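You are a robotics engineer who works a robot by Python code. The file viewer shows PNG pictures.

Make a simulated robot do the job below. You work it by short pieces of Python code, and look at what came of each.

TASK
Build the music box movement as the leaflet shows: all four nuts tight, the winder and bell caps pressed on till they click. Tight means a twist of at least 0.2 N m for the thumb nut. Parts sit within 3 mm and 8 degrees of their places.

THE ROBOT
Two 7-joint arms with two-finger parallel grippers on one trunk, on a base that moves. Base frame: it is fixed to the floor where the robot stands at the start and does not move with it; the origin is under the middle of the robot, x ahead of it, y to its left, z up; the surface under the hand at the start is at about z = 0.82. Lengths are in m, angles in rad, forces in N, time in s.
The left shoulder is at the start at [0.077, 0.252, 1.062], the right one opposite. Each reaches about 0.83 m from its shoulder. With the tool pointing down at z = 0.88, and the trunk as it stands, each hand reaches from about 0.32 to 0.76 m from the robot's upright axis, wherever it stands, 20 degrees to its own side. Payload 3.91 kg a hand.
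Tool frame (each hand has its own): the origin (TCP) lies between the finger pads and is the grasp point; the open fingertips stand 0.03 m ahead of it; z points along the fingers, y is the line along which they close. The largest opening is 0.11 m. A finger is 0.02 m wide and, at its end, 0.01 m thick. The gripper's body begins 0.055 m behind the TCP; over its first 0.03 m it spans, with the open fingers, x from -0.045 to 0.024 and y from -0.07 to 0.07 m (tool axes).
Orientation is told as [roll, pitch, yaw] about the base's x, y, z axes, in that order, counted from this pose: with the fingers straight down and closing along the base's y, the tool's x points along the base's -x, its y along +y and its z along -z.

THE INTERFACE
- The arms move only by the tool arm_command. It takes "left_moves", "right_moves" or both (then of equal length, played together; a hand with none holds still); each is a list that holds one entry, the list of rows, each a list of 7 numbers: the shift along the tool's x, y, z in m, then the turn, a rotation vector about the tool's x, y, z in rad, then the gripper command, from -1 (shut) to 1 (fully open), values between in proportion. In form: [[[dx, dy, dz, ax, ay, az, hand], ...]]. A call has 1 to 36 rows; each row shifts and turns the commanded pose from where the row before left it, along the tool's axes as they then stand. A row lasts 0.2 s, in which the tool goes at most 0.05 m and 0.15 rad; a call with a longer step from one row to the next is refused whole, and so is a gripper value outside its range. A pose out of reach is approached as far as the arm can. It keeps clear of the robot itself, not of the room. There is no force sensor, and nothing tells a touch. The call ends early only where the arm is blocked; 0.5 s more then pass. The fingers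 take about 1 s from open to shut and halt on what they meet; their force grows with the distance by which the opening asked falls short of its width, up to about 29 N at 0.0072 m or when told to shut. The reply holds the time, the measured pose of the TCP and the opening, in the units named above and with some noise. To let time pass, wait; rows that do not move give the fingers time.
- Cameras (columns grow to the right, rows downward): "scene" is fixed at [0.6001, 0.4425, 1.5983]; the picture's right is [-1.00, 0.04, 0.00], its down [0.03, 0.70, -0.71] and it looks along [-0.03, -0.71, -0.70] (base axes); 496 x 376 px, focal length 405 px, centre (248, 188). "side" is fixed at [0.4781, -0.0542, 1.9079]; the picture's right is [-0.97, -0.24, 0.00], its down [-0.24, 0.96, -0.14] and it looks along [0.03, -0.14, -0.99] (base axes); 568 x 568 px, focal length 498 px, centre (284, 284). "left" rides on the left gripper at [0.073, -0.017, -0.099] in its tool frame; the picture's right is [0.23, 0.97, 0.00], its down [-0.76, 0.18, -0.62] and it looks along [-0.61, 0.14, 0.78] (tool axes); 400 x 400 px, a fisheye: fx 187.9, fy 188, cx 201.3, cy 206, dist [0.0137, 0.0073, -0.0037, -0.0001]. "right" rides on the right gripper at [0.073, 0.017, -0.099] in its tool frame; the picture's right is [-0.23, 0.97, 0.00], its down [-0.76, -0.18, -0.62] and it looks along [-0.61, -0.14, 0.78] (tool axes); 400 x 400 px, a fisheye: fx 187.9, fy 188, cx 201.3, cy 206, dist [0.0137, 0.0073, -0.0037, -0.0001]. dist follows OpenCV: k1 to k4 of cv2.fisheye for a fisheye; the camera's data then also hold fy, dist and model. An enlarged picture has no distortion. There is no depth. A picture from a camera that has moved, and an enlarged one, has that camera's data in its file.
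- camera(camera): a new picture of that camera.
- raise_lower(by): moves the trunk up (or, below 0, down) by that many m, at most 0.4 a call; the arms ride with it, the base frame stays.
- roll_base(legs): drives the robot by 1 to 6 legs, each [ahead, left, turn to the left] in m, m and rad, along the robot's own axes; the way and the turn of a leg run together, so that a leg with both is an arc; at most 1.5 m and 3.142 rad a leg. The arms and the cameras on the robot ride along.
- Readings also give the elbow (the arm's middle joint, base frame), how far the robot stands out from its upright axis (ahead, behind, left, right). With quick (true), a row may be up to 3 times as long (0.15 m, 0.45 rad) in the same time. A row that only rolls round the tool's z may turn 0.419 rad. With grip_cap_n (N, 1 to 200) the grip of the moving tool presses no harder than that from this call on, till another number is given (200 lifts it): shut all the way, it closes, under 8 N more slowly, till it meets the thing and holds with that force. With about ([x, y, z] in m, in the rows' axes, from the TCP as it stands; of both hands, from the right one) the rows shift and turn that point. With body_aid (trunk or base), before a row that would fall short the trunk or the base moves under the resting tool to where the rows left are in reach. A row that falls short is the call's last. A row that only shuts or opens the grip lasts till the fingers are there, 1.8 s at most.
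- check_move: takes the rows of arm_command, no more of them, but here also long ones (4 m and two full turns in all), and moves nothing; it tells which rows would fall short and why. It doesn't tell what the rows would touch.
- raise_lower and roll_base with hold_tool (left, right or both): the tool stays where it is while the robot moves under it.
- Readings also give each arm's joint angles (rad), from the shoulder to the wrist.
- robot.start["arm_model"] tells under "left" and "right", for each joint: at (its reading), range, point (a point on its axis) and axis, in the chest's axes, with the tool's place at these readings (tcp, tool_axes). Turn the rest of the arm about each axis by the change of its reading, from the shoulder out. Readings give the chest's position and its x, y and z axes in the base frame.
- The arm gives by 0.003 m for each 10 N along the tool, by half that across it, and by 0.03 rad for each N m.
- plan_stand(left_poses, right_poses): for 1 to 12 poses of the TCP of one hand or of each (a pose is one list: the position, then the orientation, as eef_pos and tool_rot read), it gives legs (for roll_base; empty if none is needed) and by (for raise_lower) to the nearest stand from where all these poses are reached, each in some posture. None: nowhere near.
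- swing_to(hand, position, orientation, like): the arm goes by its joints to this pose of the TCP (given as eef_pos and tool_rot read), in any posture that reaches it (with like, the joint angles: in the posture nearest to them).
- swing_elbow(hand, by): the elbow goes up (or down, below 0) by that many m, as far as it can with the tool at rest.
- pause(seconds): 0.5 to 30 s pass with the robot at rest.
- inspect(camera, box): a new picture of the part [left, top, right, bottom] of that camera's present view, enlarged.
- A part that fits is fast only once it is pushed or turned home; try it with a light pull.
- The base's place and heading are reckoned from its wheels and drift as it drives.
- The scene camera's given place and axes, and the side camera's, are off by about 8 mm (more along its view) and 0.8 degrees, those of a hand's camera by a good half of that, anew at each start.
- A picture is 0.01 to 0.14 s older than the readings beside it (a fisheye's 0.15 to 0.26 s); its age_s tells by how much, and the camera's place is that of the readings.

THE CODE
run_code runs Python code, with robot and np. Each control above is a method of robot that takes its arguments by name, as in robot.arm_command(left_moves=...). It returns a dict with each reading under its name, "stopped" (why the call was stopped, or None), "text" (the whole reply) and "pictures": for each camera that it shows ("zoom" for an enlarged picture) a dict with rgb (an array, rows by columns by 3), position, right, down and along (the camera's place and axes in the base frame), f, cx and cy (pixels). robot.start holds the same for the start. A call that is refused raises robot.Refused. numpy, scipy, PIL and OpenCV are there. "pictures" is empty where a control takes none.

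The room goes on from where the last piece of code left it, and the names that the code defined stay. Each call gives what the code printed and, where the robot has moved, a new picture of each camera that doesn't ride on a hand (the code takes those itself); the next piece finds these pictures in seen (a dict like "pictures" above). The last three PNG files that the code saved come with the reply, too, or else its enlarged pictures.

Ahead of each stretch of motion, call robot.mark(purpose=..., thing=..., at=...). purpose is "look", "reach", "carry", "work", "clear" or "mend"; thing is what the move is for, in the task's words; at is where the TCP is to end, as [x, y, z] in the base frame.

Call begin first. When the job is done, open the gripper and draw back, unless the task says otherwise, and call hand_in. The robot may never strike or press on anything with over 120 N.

Request:
begin()

```text
The code runs in /workdir/runs/start0.
time_s: 0.0
left_eef_pos: [0.4275, 0.0593, 1.1205]
left_tool_rot: [0.0, 0.0, 0.0]
left_finger_gap: 0.11
left_joint angles: [2.435, 0.323, -1.168, 1.688, -1.194, 2.011, -1.632]
left_elbow: [0.3837, 0.3329, 1.1673]
right_eef_pos: [0.4388, -0.3766, 1.1191]
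right_tool_rot: [0.0, -0.002, 0.0]
right_finger_gap: 0.11
right_joint angles: [0.291, 2.241, 0.578, 1.756, 2.246, -1.644, 0.499]
right_elbow: [0.1583, -0.5016, 1.2686]
trunk travel left (down, up): [-0.325, 0.189]
robot x, y, heading: [-0.0018, 0.0025, 0.001]
stands out: [0.489, 0.311, 0.402, 0.583]
chest position: [0.0599, 0.0011, 1.0725]
chest axes: [[0.8457, 0.0, -0.5337], [0.0, 1.0, 0.0], [0.5337, 0.0, 0.8457]]
at 0 s; pictures: scene, side
```

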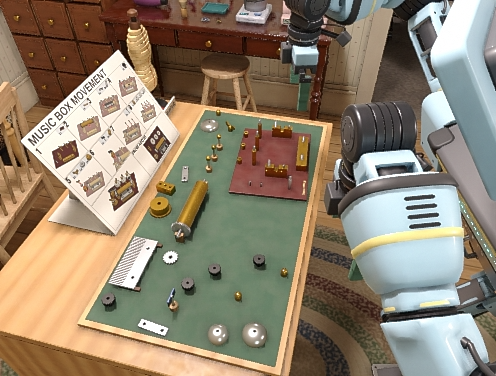

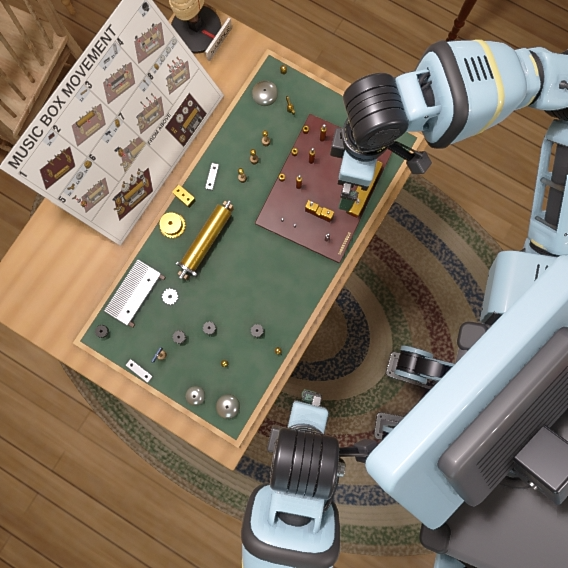

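```python
from PIL import Image
import cv2
print(robot.start.keys())
print(robot.start['text'])
print(robot.start['arm_model'])
def sv(p,name,scale=1):
    a=p['rgb']
    im=Image.fromarray(a)
    if scale!=1: im=im.resize((int(a.shape[1]*scale),int(a.shape[0]*scale)),Image.LANCZOS)
    im.save(name)
r=robot.inspect(camera='side',box=[0,0,240,250]); p=r['pictures']['zoom']; print({k:v for k,v in p.items() if k!='rgb'},p['rgb'].shape); sv(p,'a.png')
r=robot.inspect(camera='scene',box=[15,45,195,240]); p=r['pictures']['zoom']; print(p['rgb'].shape); sv(p,'b.png')
```

```text
dict_keys(['stopped', 'text', 'time_s', 'left_eef_pos', 'left_tool_rot', 'left_finger_gap', 'left_joint angles', 'left_elbow', 'right_eef_pos', 'right_tool_rot', 'right_finger_gap', 'right_joint angles', 'right_elbow', 'trunk travel left (down, up)', 'robot x, y, heading', 'stands out', 'chest position', 'chest axes', 'pictures', 'arm_model'])
time_s: 0.0
left_eef_pos: [0.4275, 0.0593, 1.1205]
left_tool_rot: [0.0, 0.0, 0.0]
left_finger_gap: 0.11
left_joint angles: [2.435, 0.323, -1.168, 1.688, -1.194, 2.011, -1.632]
left_elbow: [0.3837, 0.3329, 1.1673]
right_eef_pos: [0.4388, -0.3766, 1.1191]
right_tool_rot: [0.0, -0.002, 0.0]
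right_finger_gap: 0.11
right_joint angles: [0.291, 2.241, 0.578, 1.756, 2.246, -1.644, 0.499]
right_elbow: [0.1583, -0.5016, 1.2686]
trunk travel left (down, up): [-0.325, 0.189]
robot x, y, heading: [-0.0018, 0.0025, 0.001]
stands out: [0.489, 0.311, 0.402, 0.583]
chest position: [0.0599, 0.0011, 1.0725]
chest axes: [[0.8457, 0.0, -0.5337], [0.0, 1.0, 0.0], [0.5337, 0.0, 0.8457]]
{'left': {'at': [2.43526, 0.32323, -1.1678, 1.68773, -1.19363, 2.00992, -1.63258], 'range': [[-1.15192, 2.96706], [-0.40143, 2.56563], [-2.56563, 2.56563], [0.03491, 2.51327], [-2.86234, 2.86234], [-2.00713, 2.00713], [-3.00197, 3.00197]], 'point': [[0.02, 0.182, 0.0], [0.02, 0.252, 0.0], [0.0814, 0.2837, 0.072], [0.2216, 0.3315, 0.2544], [0.2218, 0.2492, 0.3158], [0.1843, 0.0604, 0.3972], [0.2137, 0.0604, 0.3507]], 'axis': [[0.0, -1.0, 0.0], [-0.7608, 0.0, 0.649], [-0.6154, -0.3176, -0.7214], [0.7807, -0.3718, -0.5023], [0.1797, 0.9034, -0.3894], [0.844, 0.0618, 0.5327], [-0.5338, 0.0, 0.8456]], 'slides': [False, False, False, False, False, False, False], 'tcp': [0.2857, 0.0604, 0.2365], 'tool_axes': [[-0.8456, 0.0, -0.5338], [0.0, 1.0, 0.0], [0.5338, 0.0, -0.8456]]}, 'right': {'at': [0.29112, 2.24135, 0.5777, 1.75563, 2.24554, -1.64358, 0.49986], 'range': [[-1.15192, 2.96706], [-0.40143, 2.56563], [-2.56563, 2.56563], [0.03491, 2.51327], [-2.86234, 2.86234], [-2.00713, 2.00713], [-3.00197, 3.00197]], 'point': [[0.02, -0.182, 0.0], [0.02, -0.252, 0.0], [0.0022, -0.3302, 0.0594], [-0.019, -0.5026, 0.2176], [0.0484, -0.4768, 0.2908], [0.1948, -0.3771, 0.4015], [0.2242, -0.377, 0.355]], 'axis': [[0.0, -1.0, 0.0], [-0.9579, 0.0, -0.287], [-0.1784, -0.7835, 0.5953], [-0.7115, 0.5206, 0.472], [0.7009, 0.4776, 0.5297], [0.4051, -0.8779, 0.2554], [0.5345, 0.0007, -0.8452]], 'slides': [False, False, False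, False, False, False, False], 'tcp': [0.2964, -0.3769, 0.2409], 'tool_axes': [[-0.8452, 0.0004, -0.5345], [0.0, 1.0, 0.0008], [0.5345, 0.0007, -0.8452]]}}
{'position': array([ 0.4781, -0.0542,  1.9079]), 'right': array([-0.9713, -0.238 ,  0.    ]), 'down': array([-0.2355,  0.9611, -0.1441]), 'along': array([ 0.0343, -0.14  , -0.9896]), 'f': 1131.7, 'cx': 645.2, 'cy': 645.2, 'age_s': 0.077} (568, 568, 3)
(376, 496, 3)
at 0 s; pictures: a.png, b.png
```

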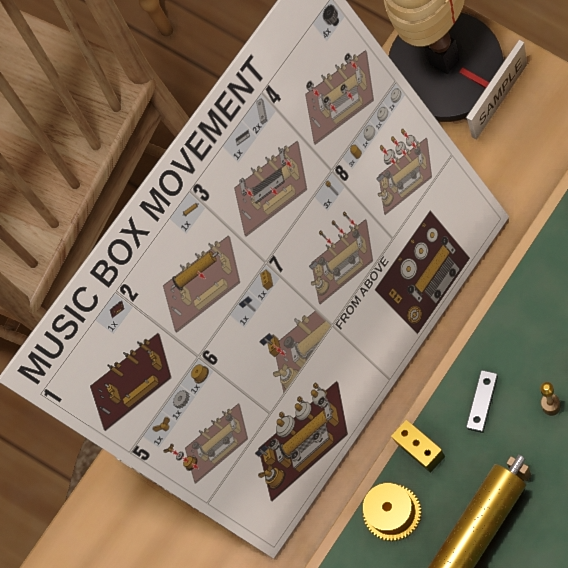

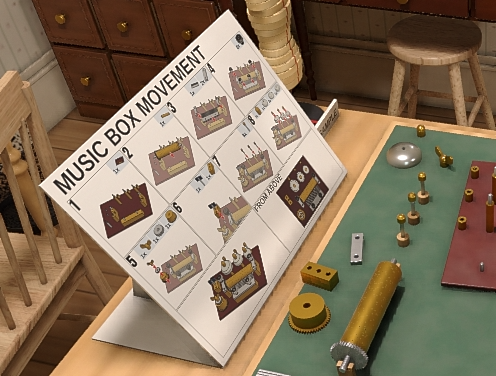

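```python
import numpy as np
CAM={}
for c in ['scene','side']:
    CAM[c]=robot.start['pictures'][c]
    print({k:v for k,v in CAM[c].items() if k!='rgb'})
def mosaic(cam,box,S=6):
    P=CAM[cam]; H,W=P['rgb'].shape[:2]
    l,t,r,b=box
    out=np.zeros(((b-t)*S,(r-l)*S,3),np.uint8)
    bw,bh=W/S,H/S
    sw,sh=int(bw)-2,int(bh)-2
    y=t
    while y<b:
        x=l
        while x<r:
            x0=min(max(x-1,0),W-bw); y0=min(max(y-1,0),H-bh)
            z=robot.inspect(camera=cam,box=[x0,y0,x0+bw,y0+bh])['pictures']['zoom']
            k=z['f']/P['f']
            # zoom px u = cx_z + k*(U-cx); out px = (U-l)*S
            a=S/k
            M=np.array([[a,0,(P['cx']-l)*S-a*z['cx']+0.5*a-0.5],[0,a,(P['cy']-t)*S-a*z['cy']+0.5*a-0.5]])
            w=cv2.warpAffine(z['rgb'],M,(out.shape[1],out.shape[0]),flags=cv2.INTER_CUBIC,borderMode=cv2.BORDER_REPLICATE)
            xs,ys=(x-l)*S,(y-t)*S
            out[ys:ys+sh*S,xs:xs+sw*S]=w[ys:ys+sh*S,xs:xs+sw*S]
            x+=sw
        y+=sh
    d=dict(P); d['rgb']=out; d['f']=P['f']*S; d['cx']=(P['cx']-l)*S; d['cy']=(P['cy']-t)*S
    return d
LS=mosaic('side',[0,0,240,250]); sv(LS,'leaf_side.png')
LC=mosaic('scene',[15,45,195,240]); sv(LC,'leaf_scene.png')
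```

```text
{'position': array([0.6001, 0.4425, 1.5983]), 'right': array([-0.9991,  0.0416,  0.    ]), 'down': array([ 0.0292,  0.7003, -0.7133]), 'along': array([-0.0297, -0.7126, -0.7009]), 'f': 405.3, 'cx': 248.0, 'cy': 188.0, 'age_s': 0.082}
{'position': array([ 0.4781, -0.0542,  1.9079]), 'right': array([-0.9713, -0.238 ,  0.    ]), 'down': array([-0.2355,  0.9611, -0.1441]), 'along': array([ 0.0343, -0.14  , -0.9896]), 'f': 498.1, 'cx': 284.0, 'cy': 284.0, 'age_s': 0.077}
at 0 s; pictures: leaf_side.png, leaf_scene.png
```

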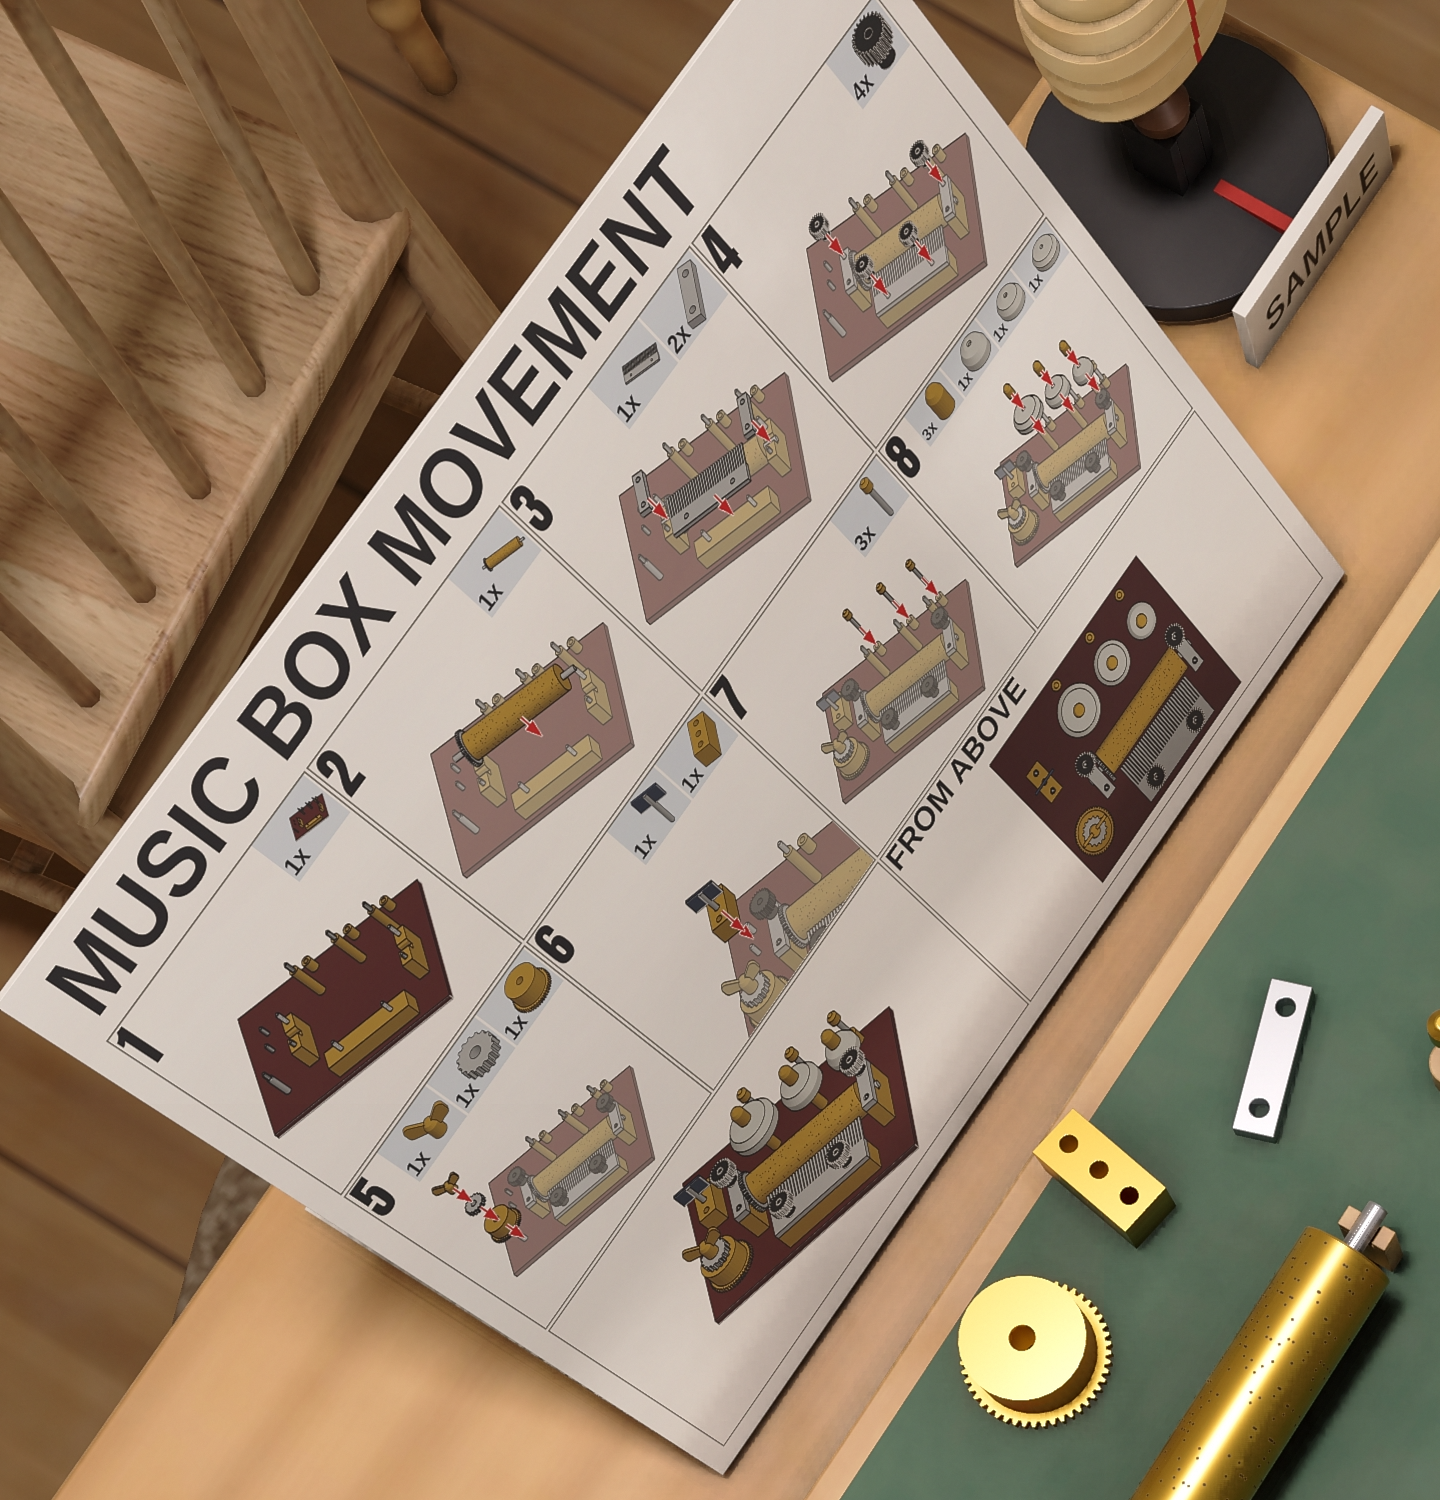

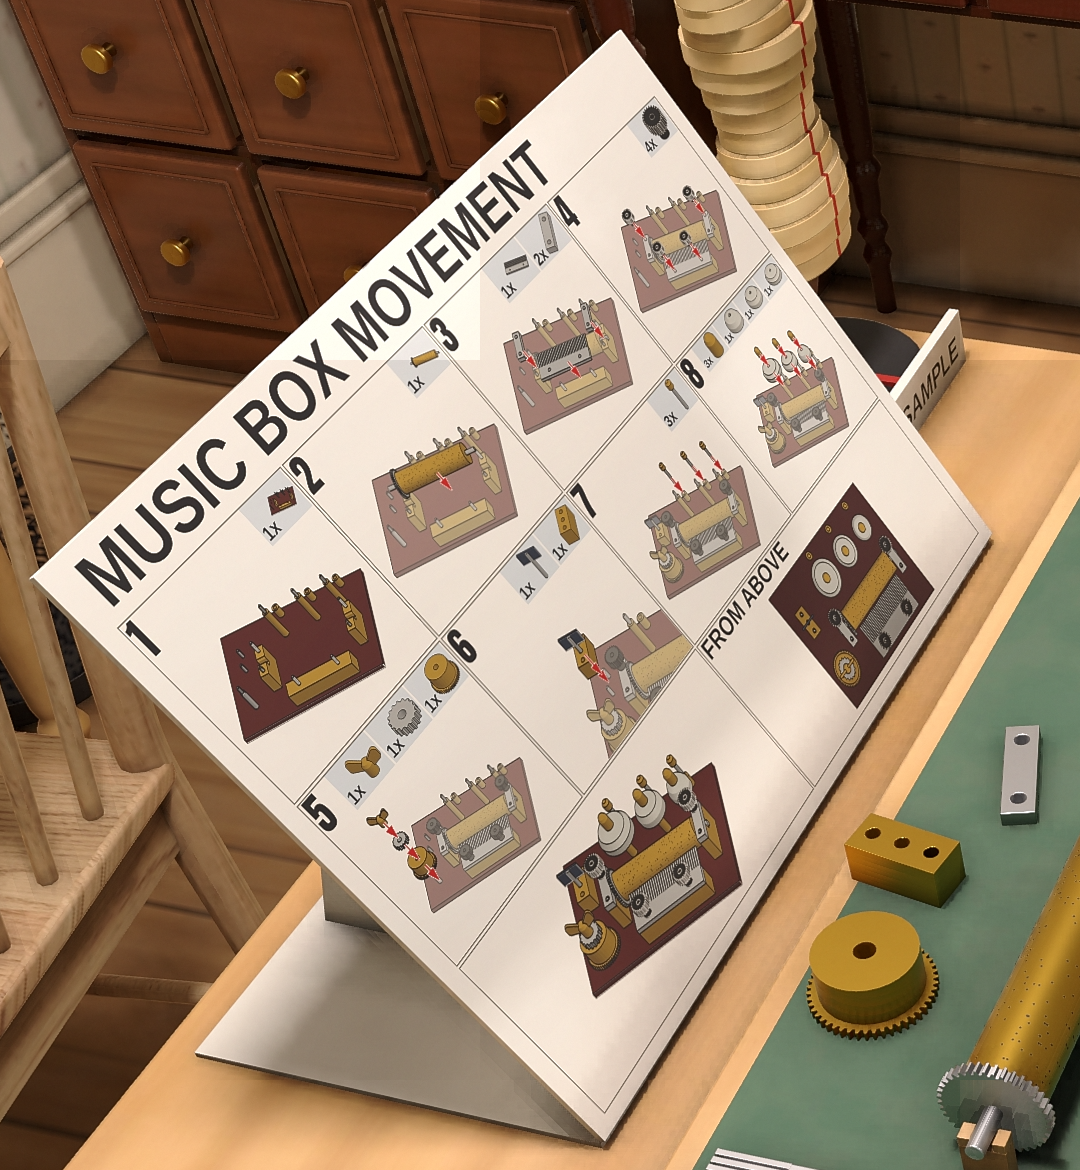

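```python
src=np.float32([[108,1043],[693,245],[1322,578],[725,1443]])
Wd,Hd=2800,1900
dst=np.float32([[0,0],[0.75*Wd,0],[Wd,Hd],[0,Hd]])+30
Hm=cv2.getPerspectiveTransform(src,dst)
R=cv2.warpPerspective(LS['rgb'],Hm,(Wd+60,Hd+60),flags=cv2.INTER_CUBIC)
Image.fromarray(R[:1330,:1460]).save('a.png');Image.fromarray(R[:1330,1400:]).save('b.png');Image.fromarray(R[1230:,:]).resize((2000,510)).save('c.png')
```

```text
at 0 s; pictures: a.png, b.png, c.png
```

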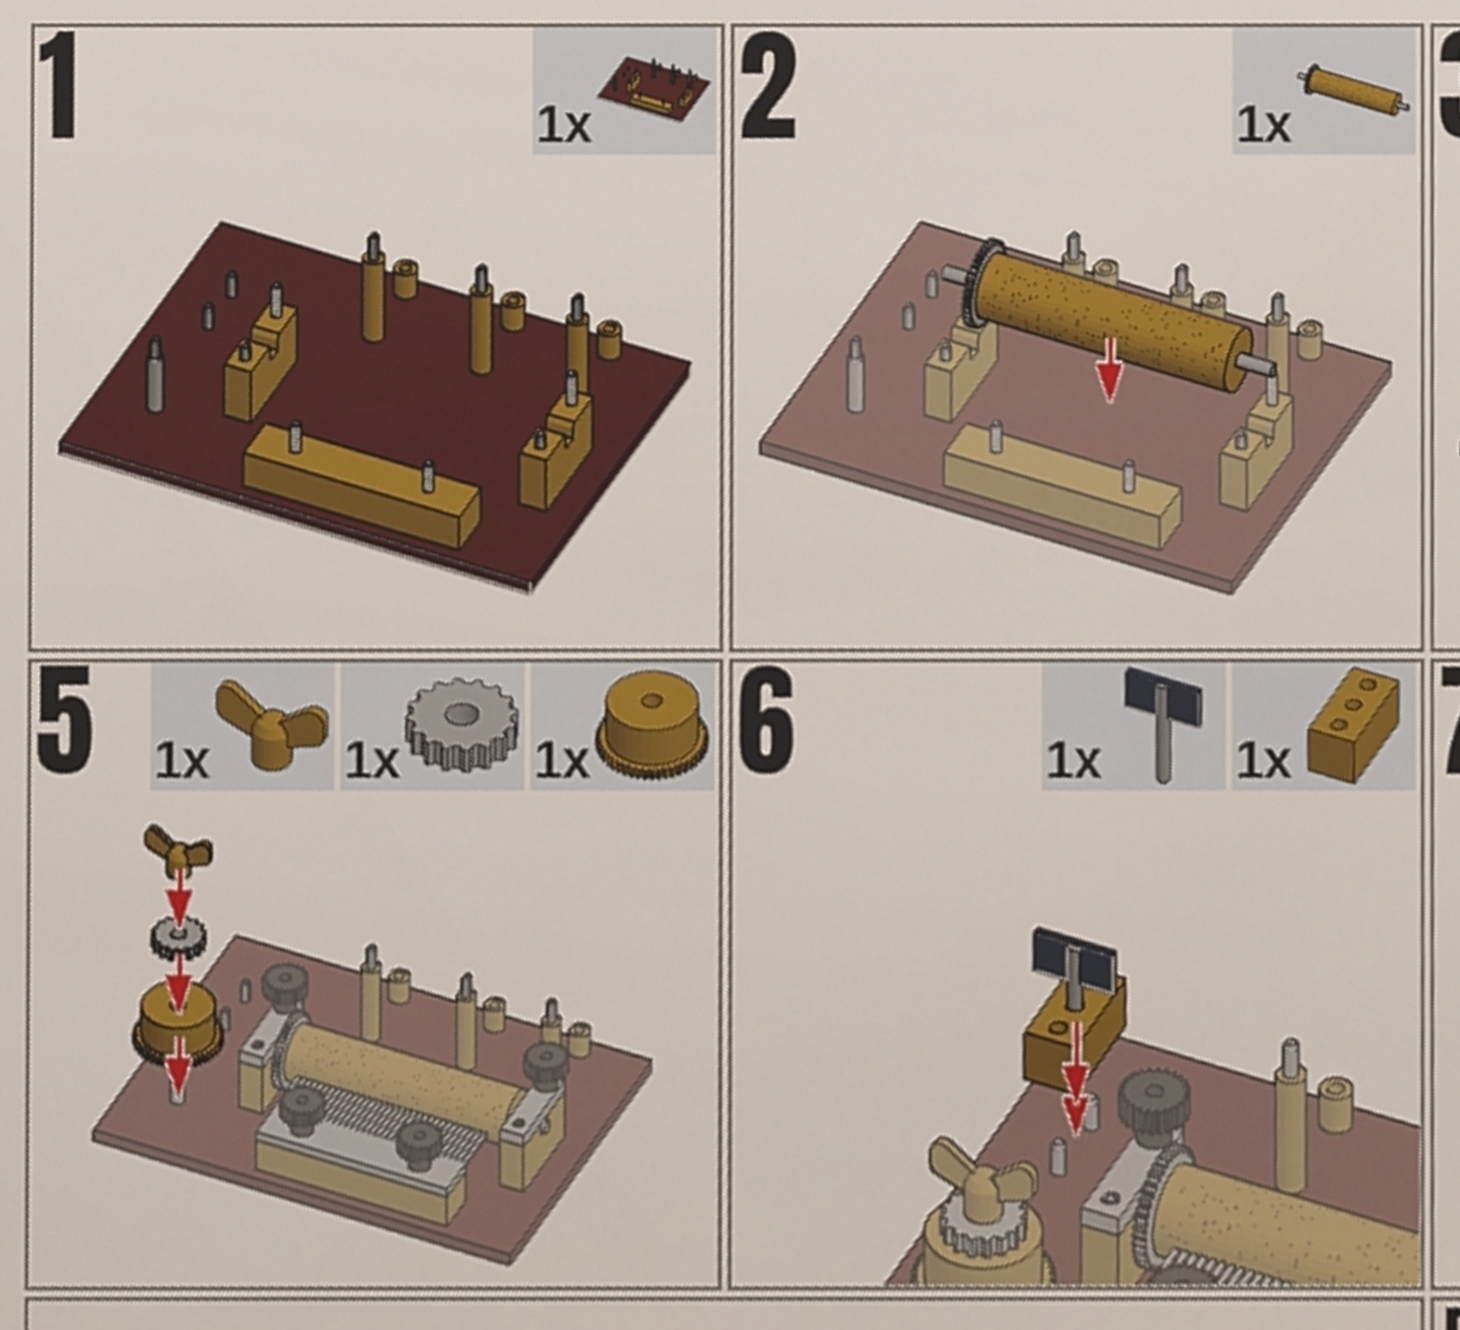

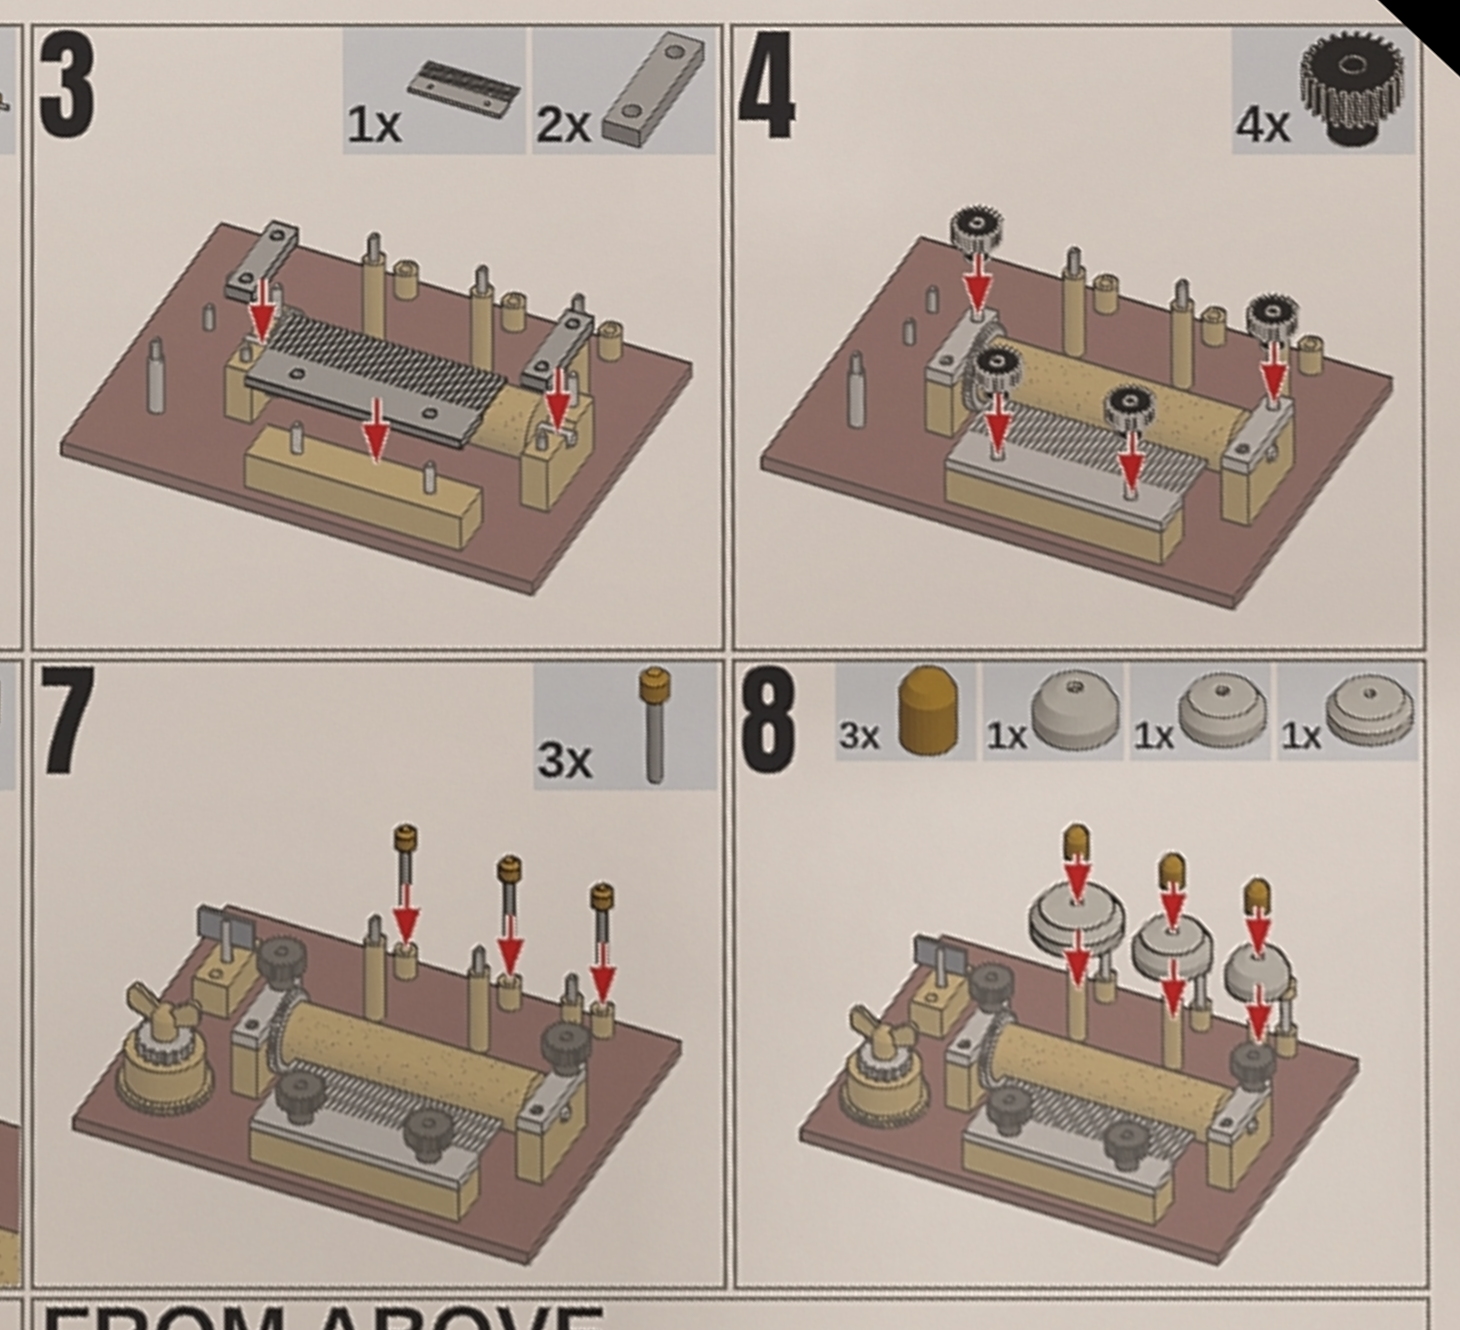

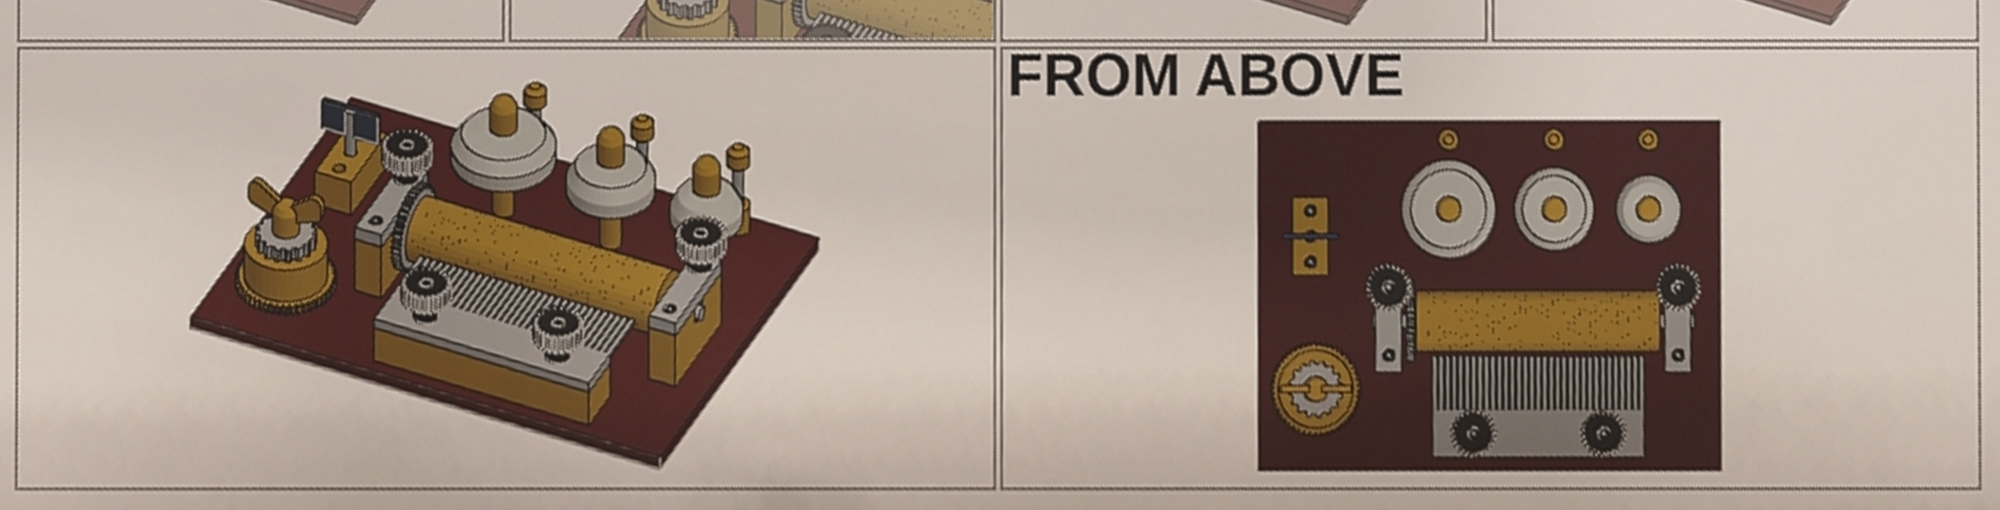

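```python
MS0=mosaic('side',[70,40,430,460]); 
MC0=mosaic('scene',[70,100,340,376])
Image.fromarray(MS0['rgb'][:1440,600:2160]).save('a.png')
Image.fromarray(MS0['rgb'][1080:,0:1440]).save('b.png')
sv(MC0,'c.png')
```

```text
at 0 s; pictures: a.png, b.png, c.png
```

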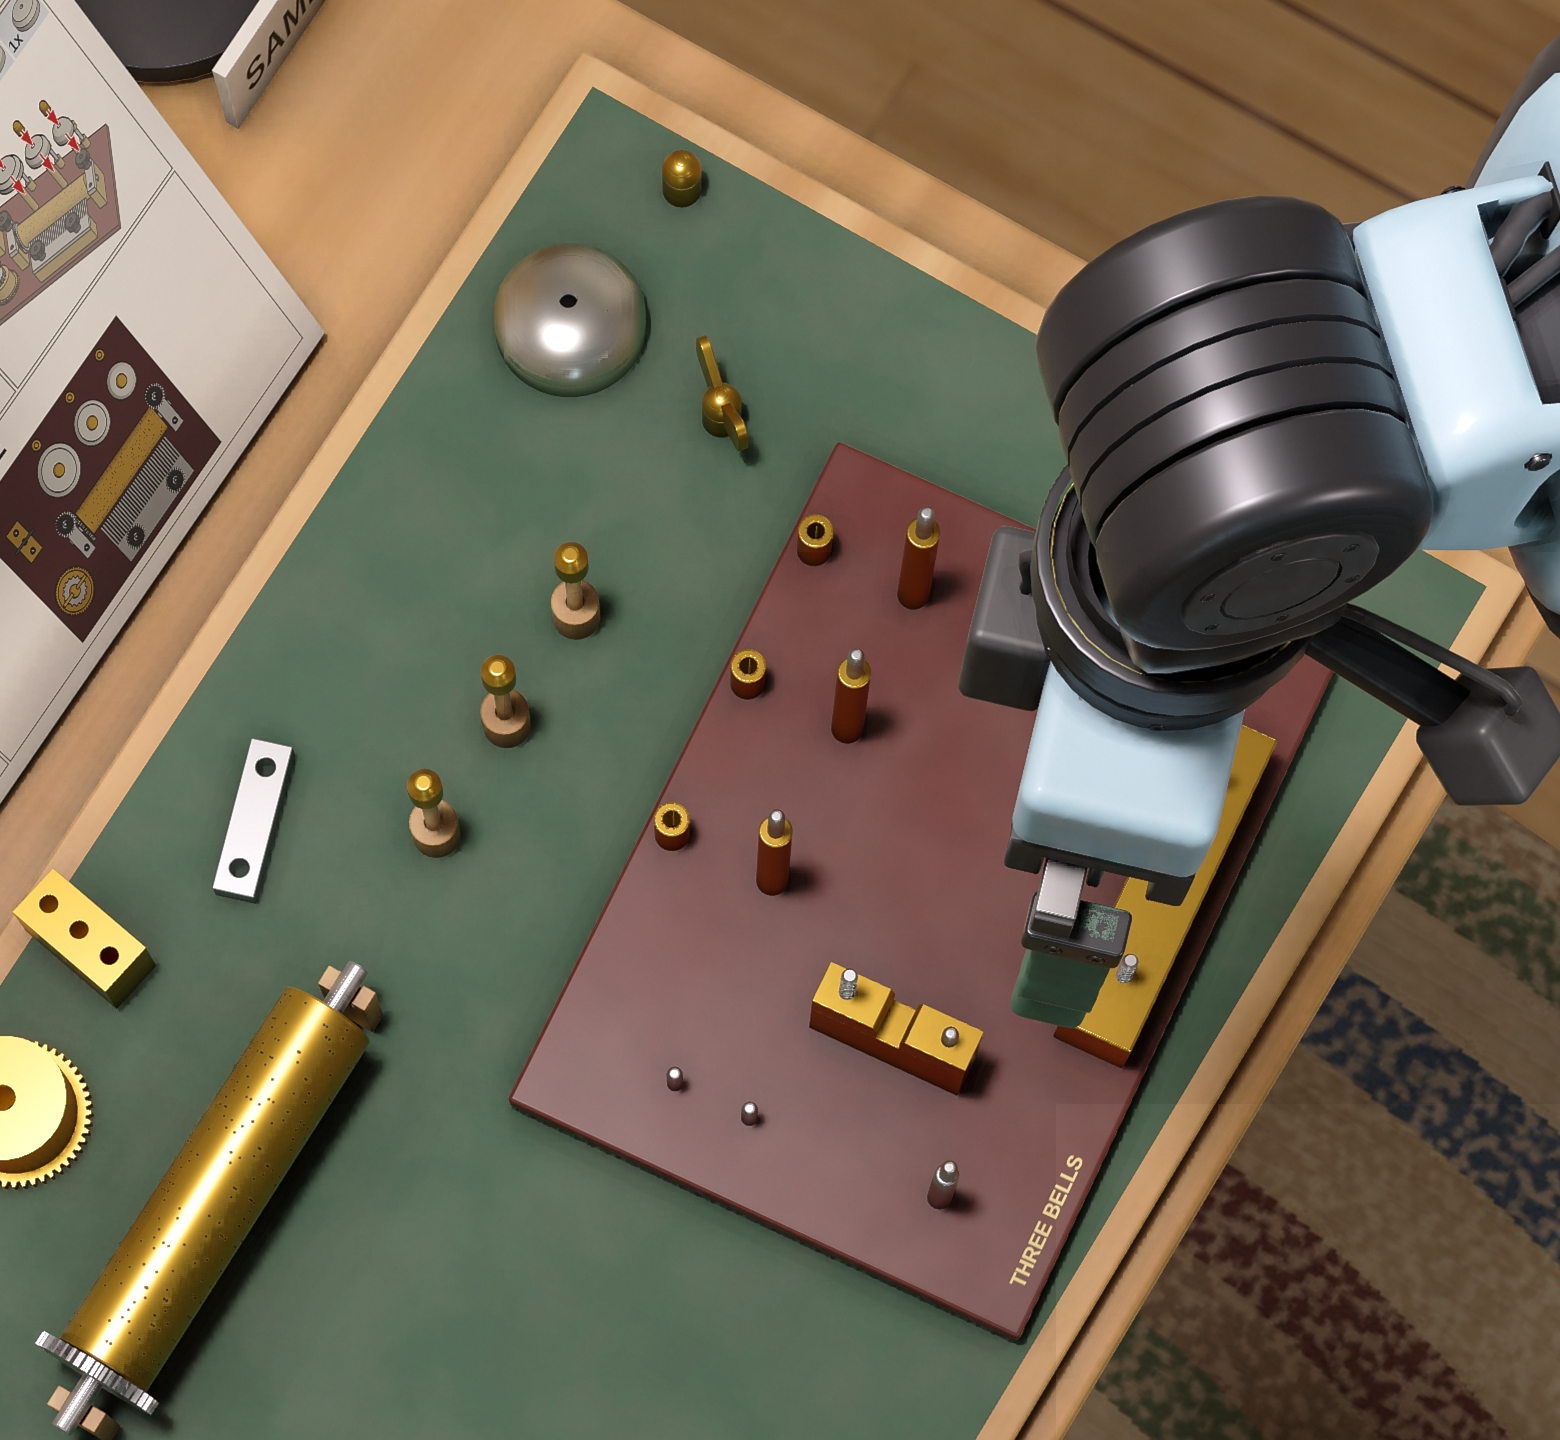

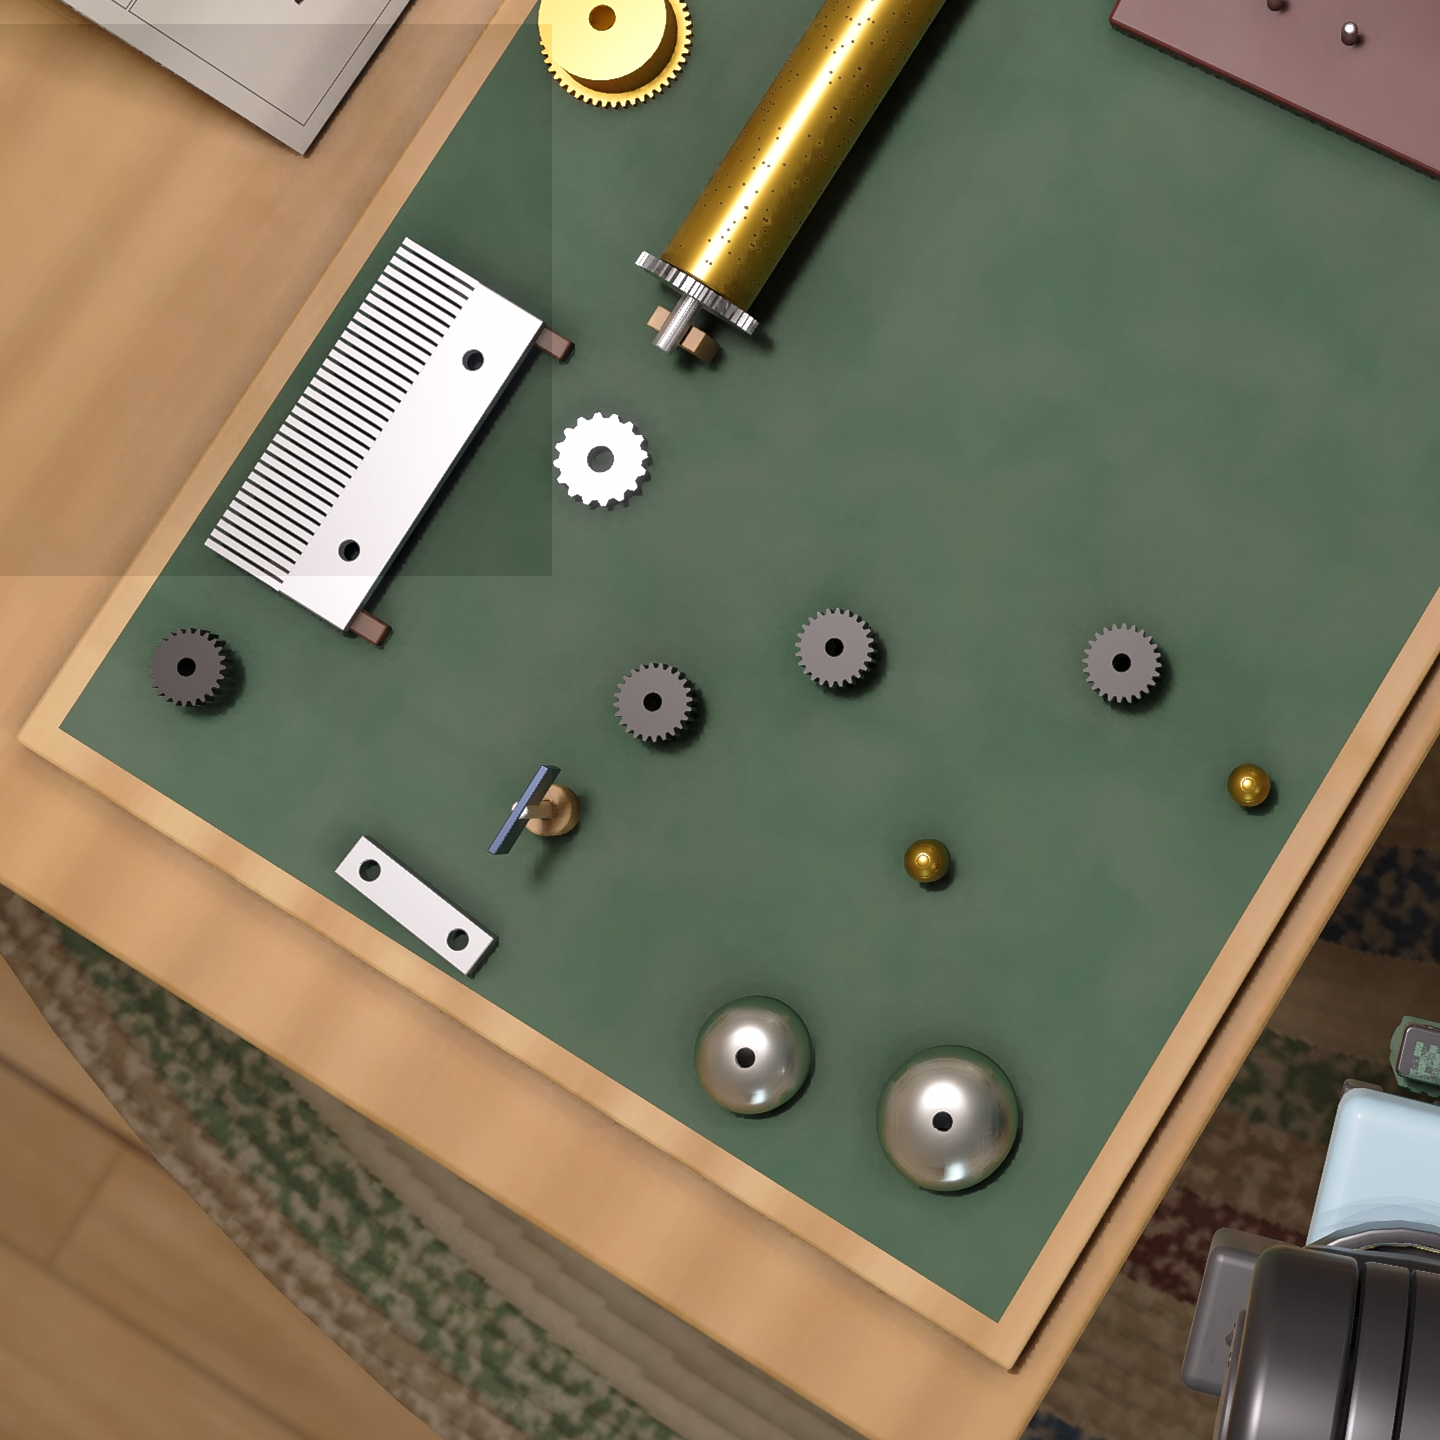

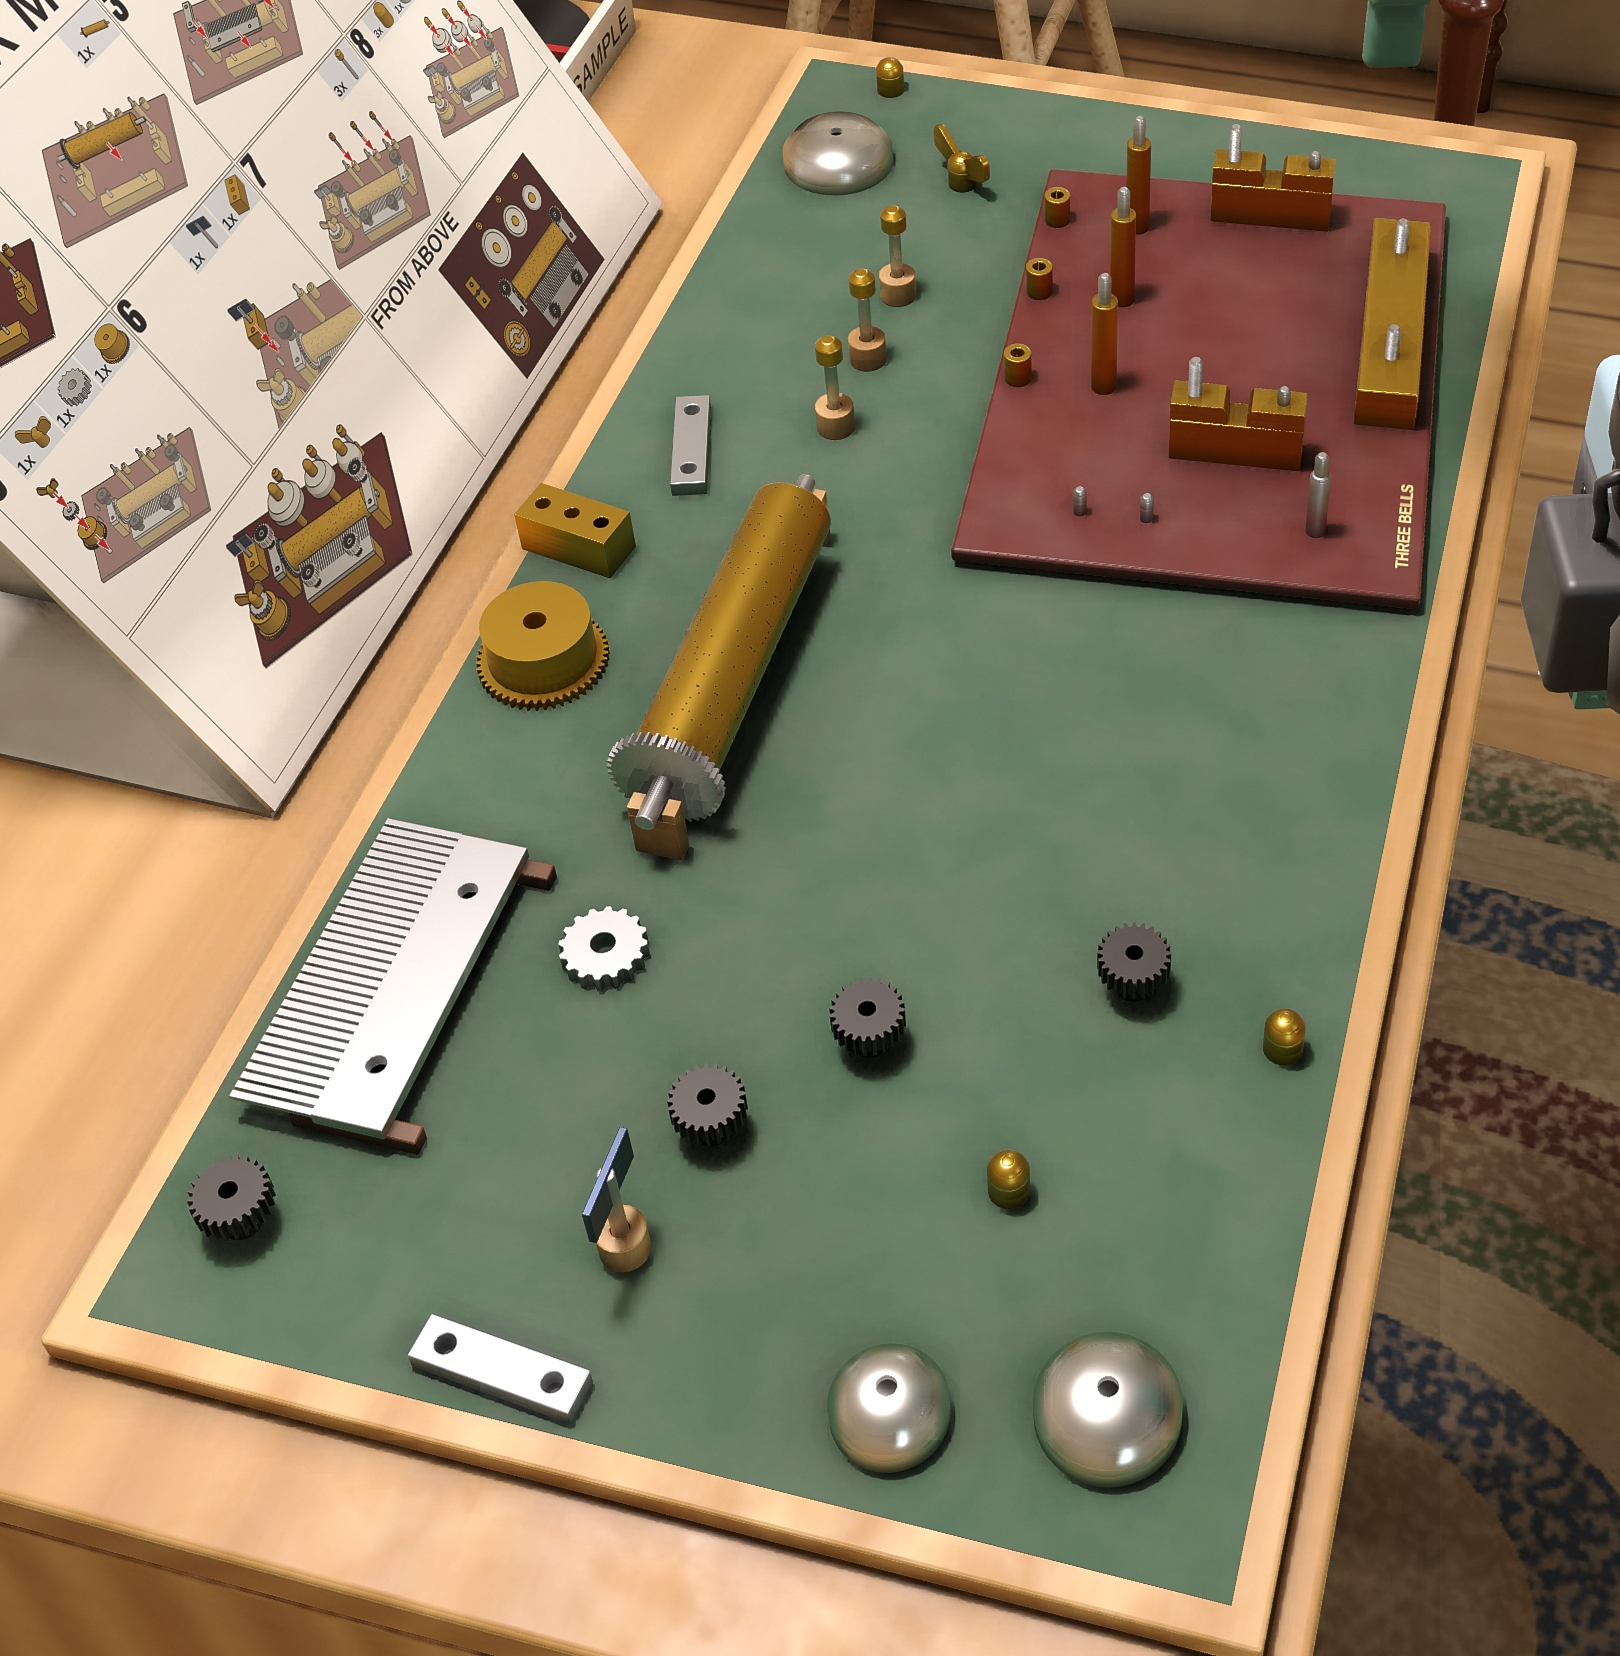

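```python
rl=robot.camera(camera='left'); rr=robot.camera(camera='right')
print(rl['text']); 
for r in (rl,rr):
    for k,p in r['pictures'].items(): print(k,{a:b for a,b in p.items() if a!='rgb'})
sv(rl['pictures']['left'],'a.png',2.5); sv(rr['pictures']['right'],'b.png',2.5)
z=robot.inspect(camera='right',box=[100,50,300,250]); print(z['text']); p=z['pictures']['zoom']; print({a:b for a,b in p.items() if a!='rgb'},p['rgb'].shape); sv(p,'c.png',2)
```

```text
taken
left {'position': array([0.3534, 0.0432, 1.2192]), 'right': array([-0.2281,  0.9736, -0.0014]), 'down': array([0.7609, 0.1791, 0.6237]), 'along': array([ 0.6075,  0.1413, -0.7817]), 'f': 187.9, 'cx': 201.3, 'cy': 206.0, 'fy': 188.0, 'dist': array([ 0.0137,  0.0073, -0.0037, -0.0001]), 'model': 'fisheye', 'age_s': 0.211}
right {'position': array([ 0.3676, -0.3603,  1.2175]), 'right': array([0.227 , 0.9739, 0.0011]), 'down': array([ 0.7611, -0.1782,  0.6237]), 'along': array([ 0.6076, -0.1407, -0.7817]), 'f': 187.9, 'cx': 201.3, 'cy': 206.0, 'fy': 188.0, 'dist': array([ 0.0137,  0.0073, -0.0037, -0.0001]), 'model': 'fisheye', 'age_s': 0.232}
1.35 times; it has an f, cx and cy of its own
{'position': array([ 0.3676, -0.3603,  1.2175]), 'right': array([0.227 , 0.9739, 0.0011]), 'down': array([ 0.7611, -0.1782,  0.6237]), 'along': array([ 0.6076, -0.1407, -0.7817]), 'f': 253.9, 'cx': 203.1, 'cy': 322.9, 'age_s': 0.232} (400, 400, 3)
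at 0 s; pictures: a.png, b.png, c.png
```

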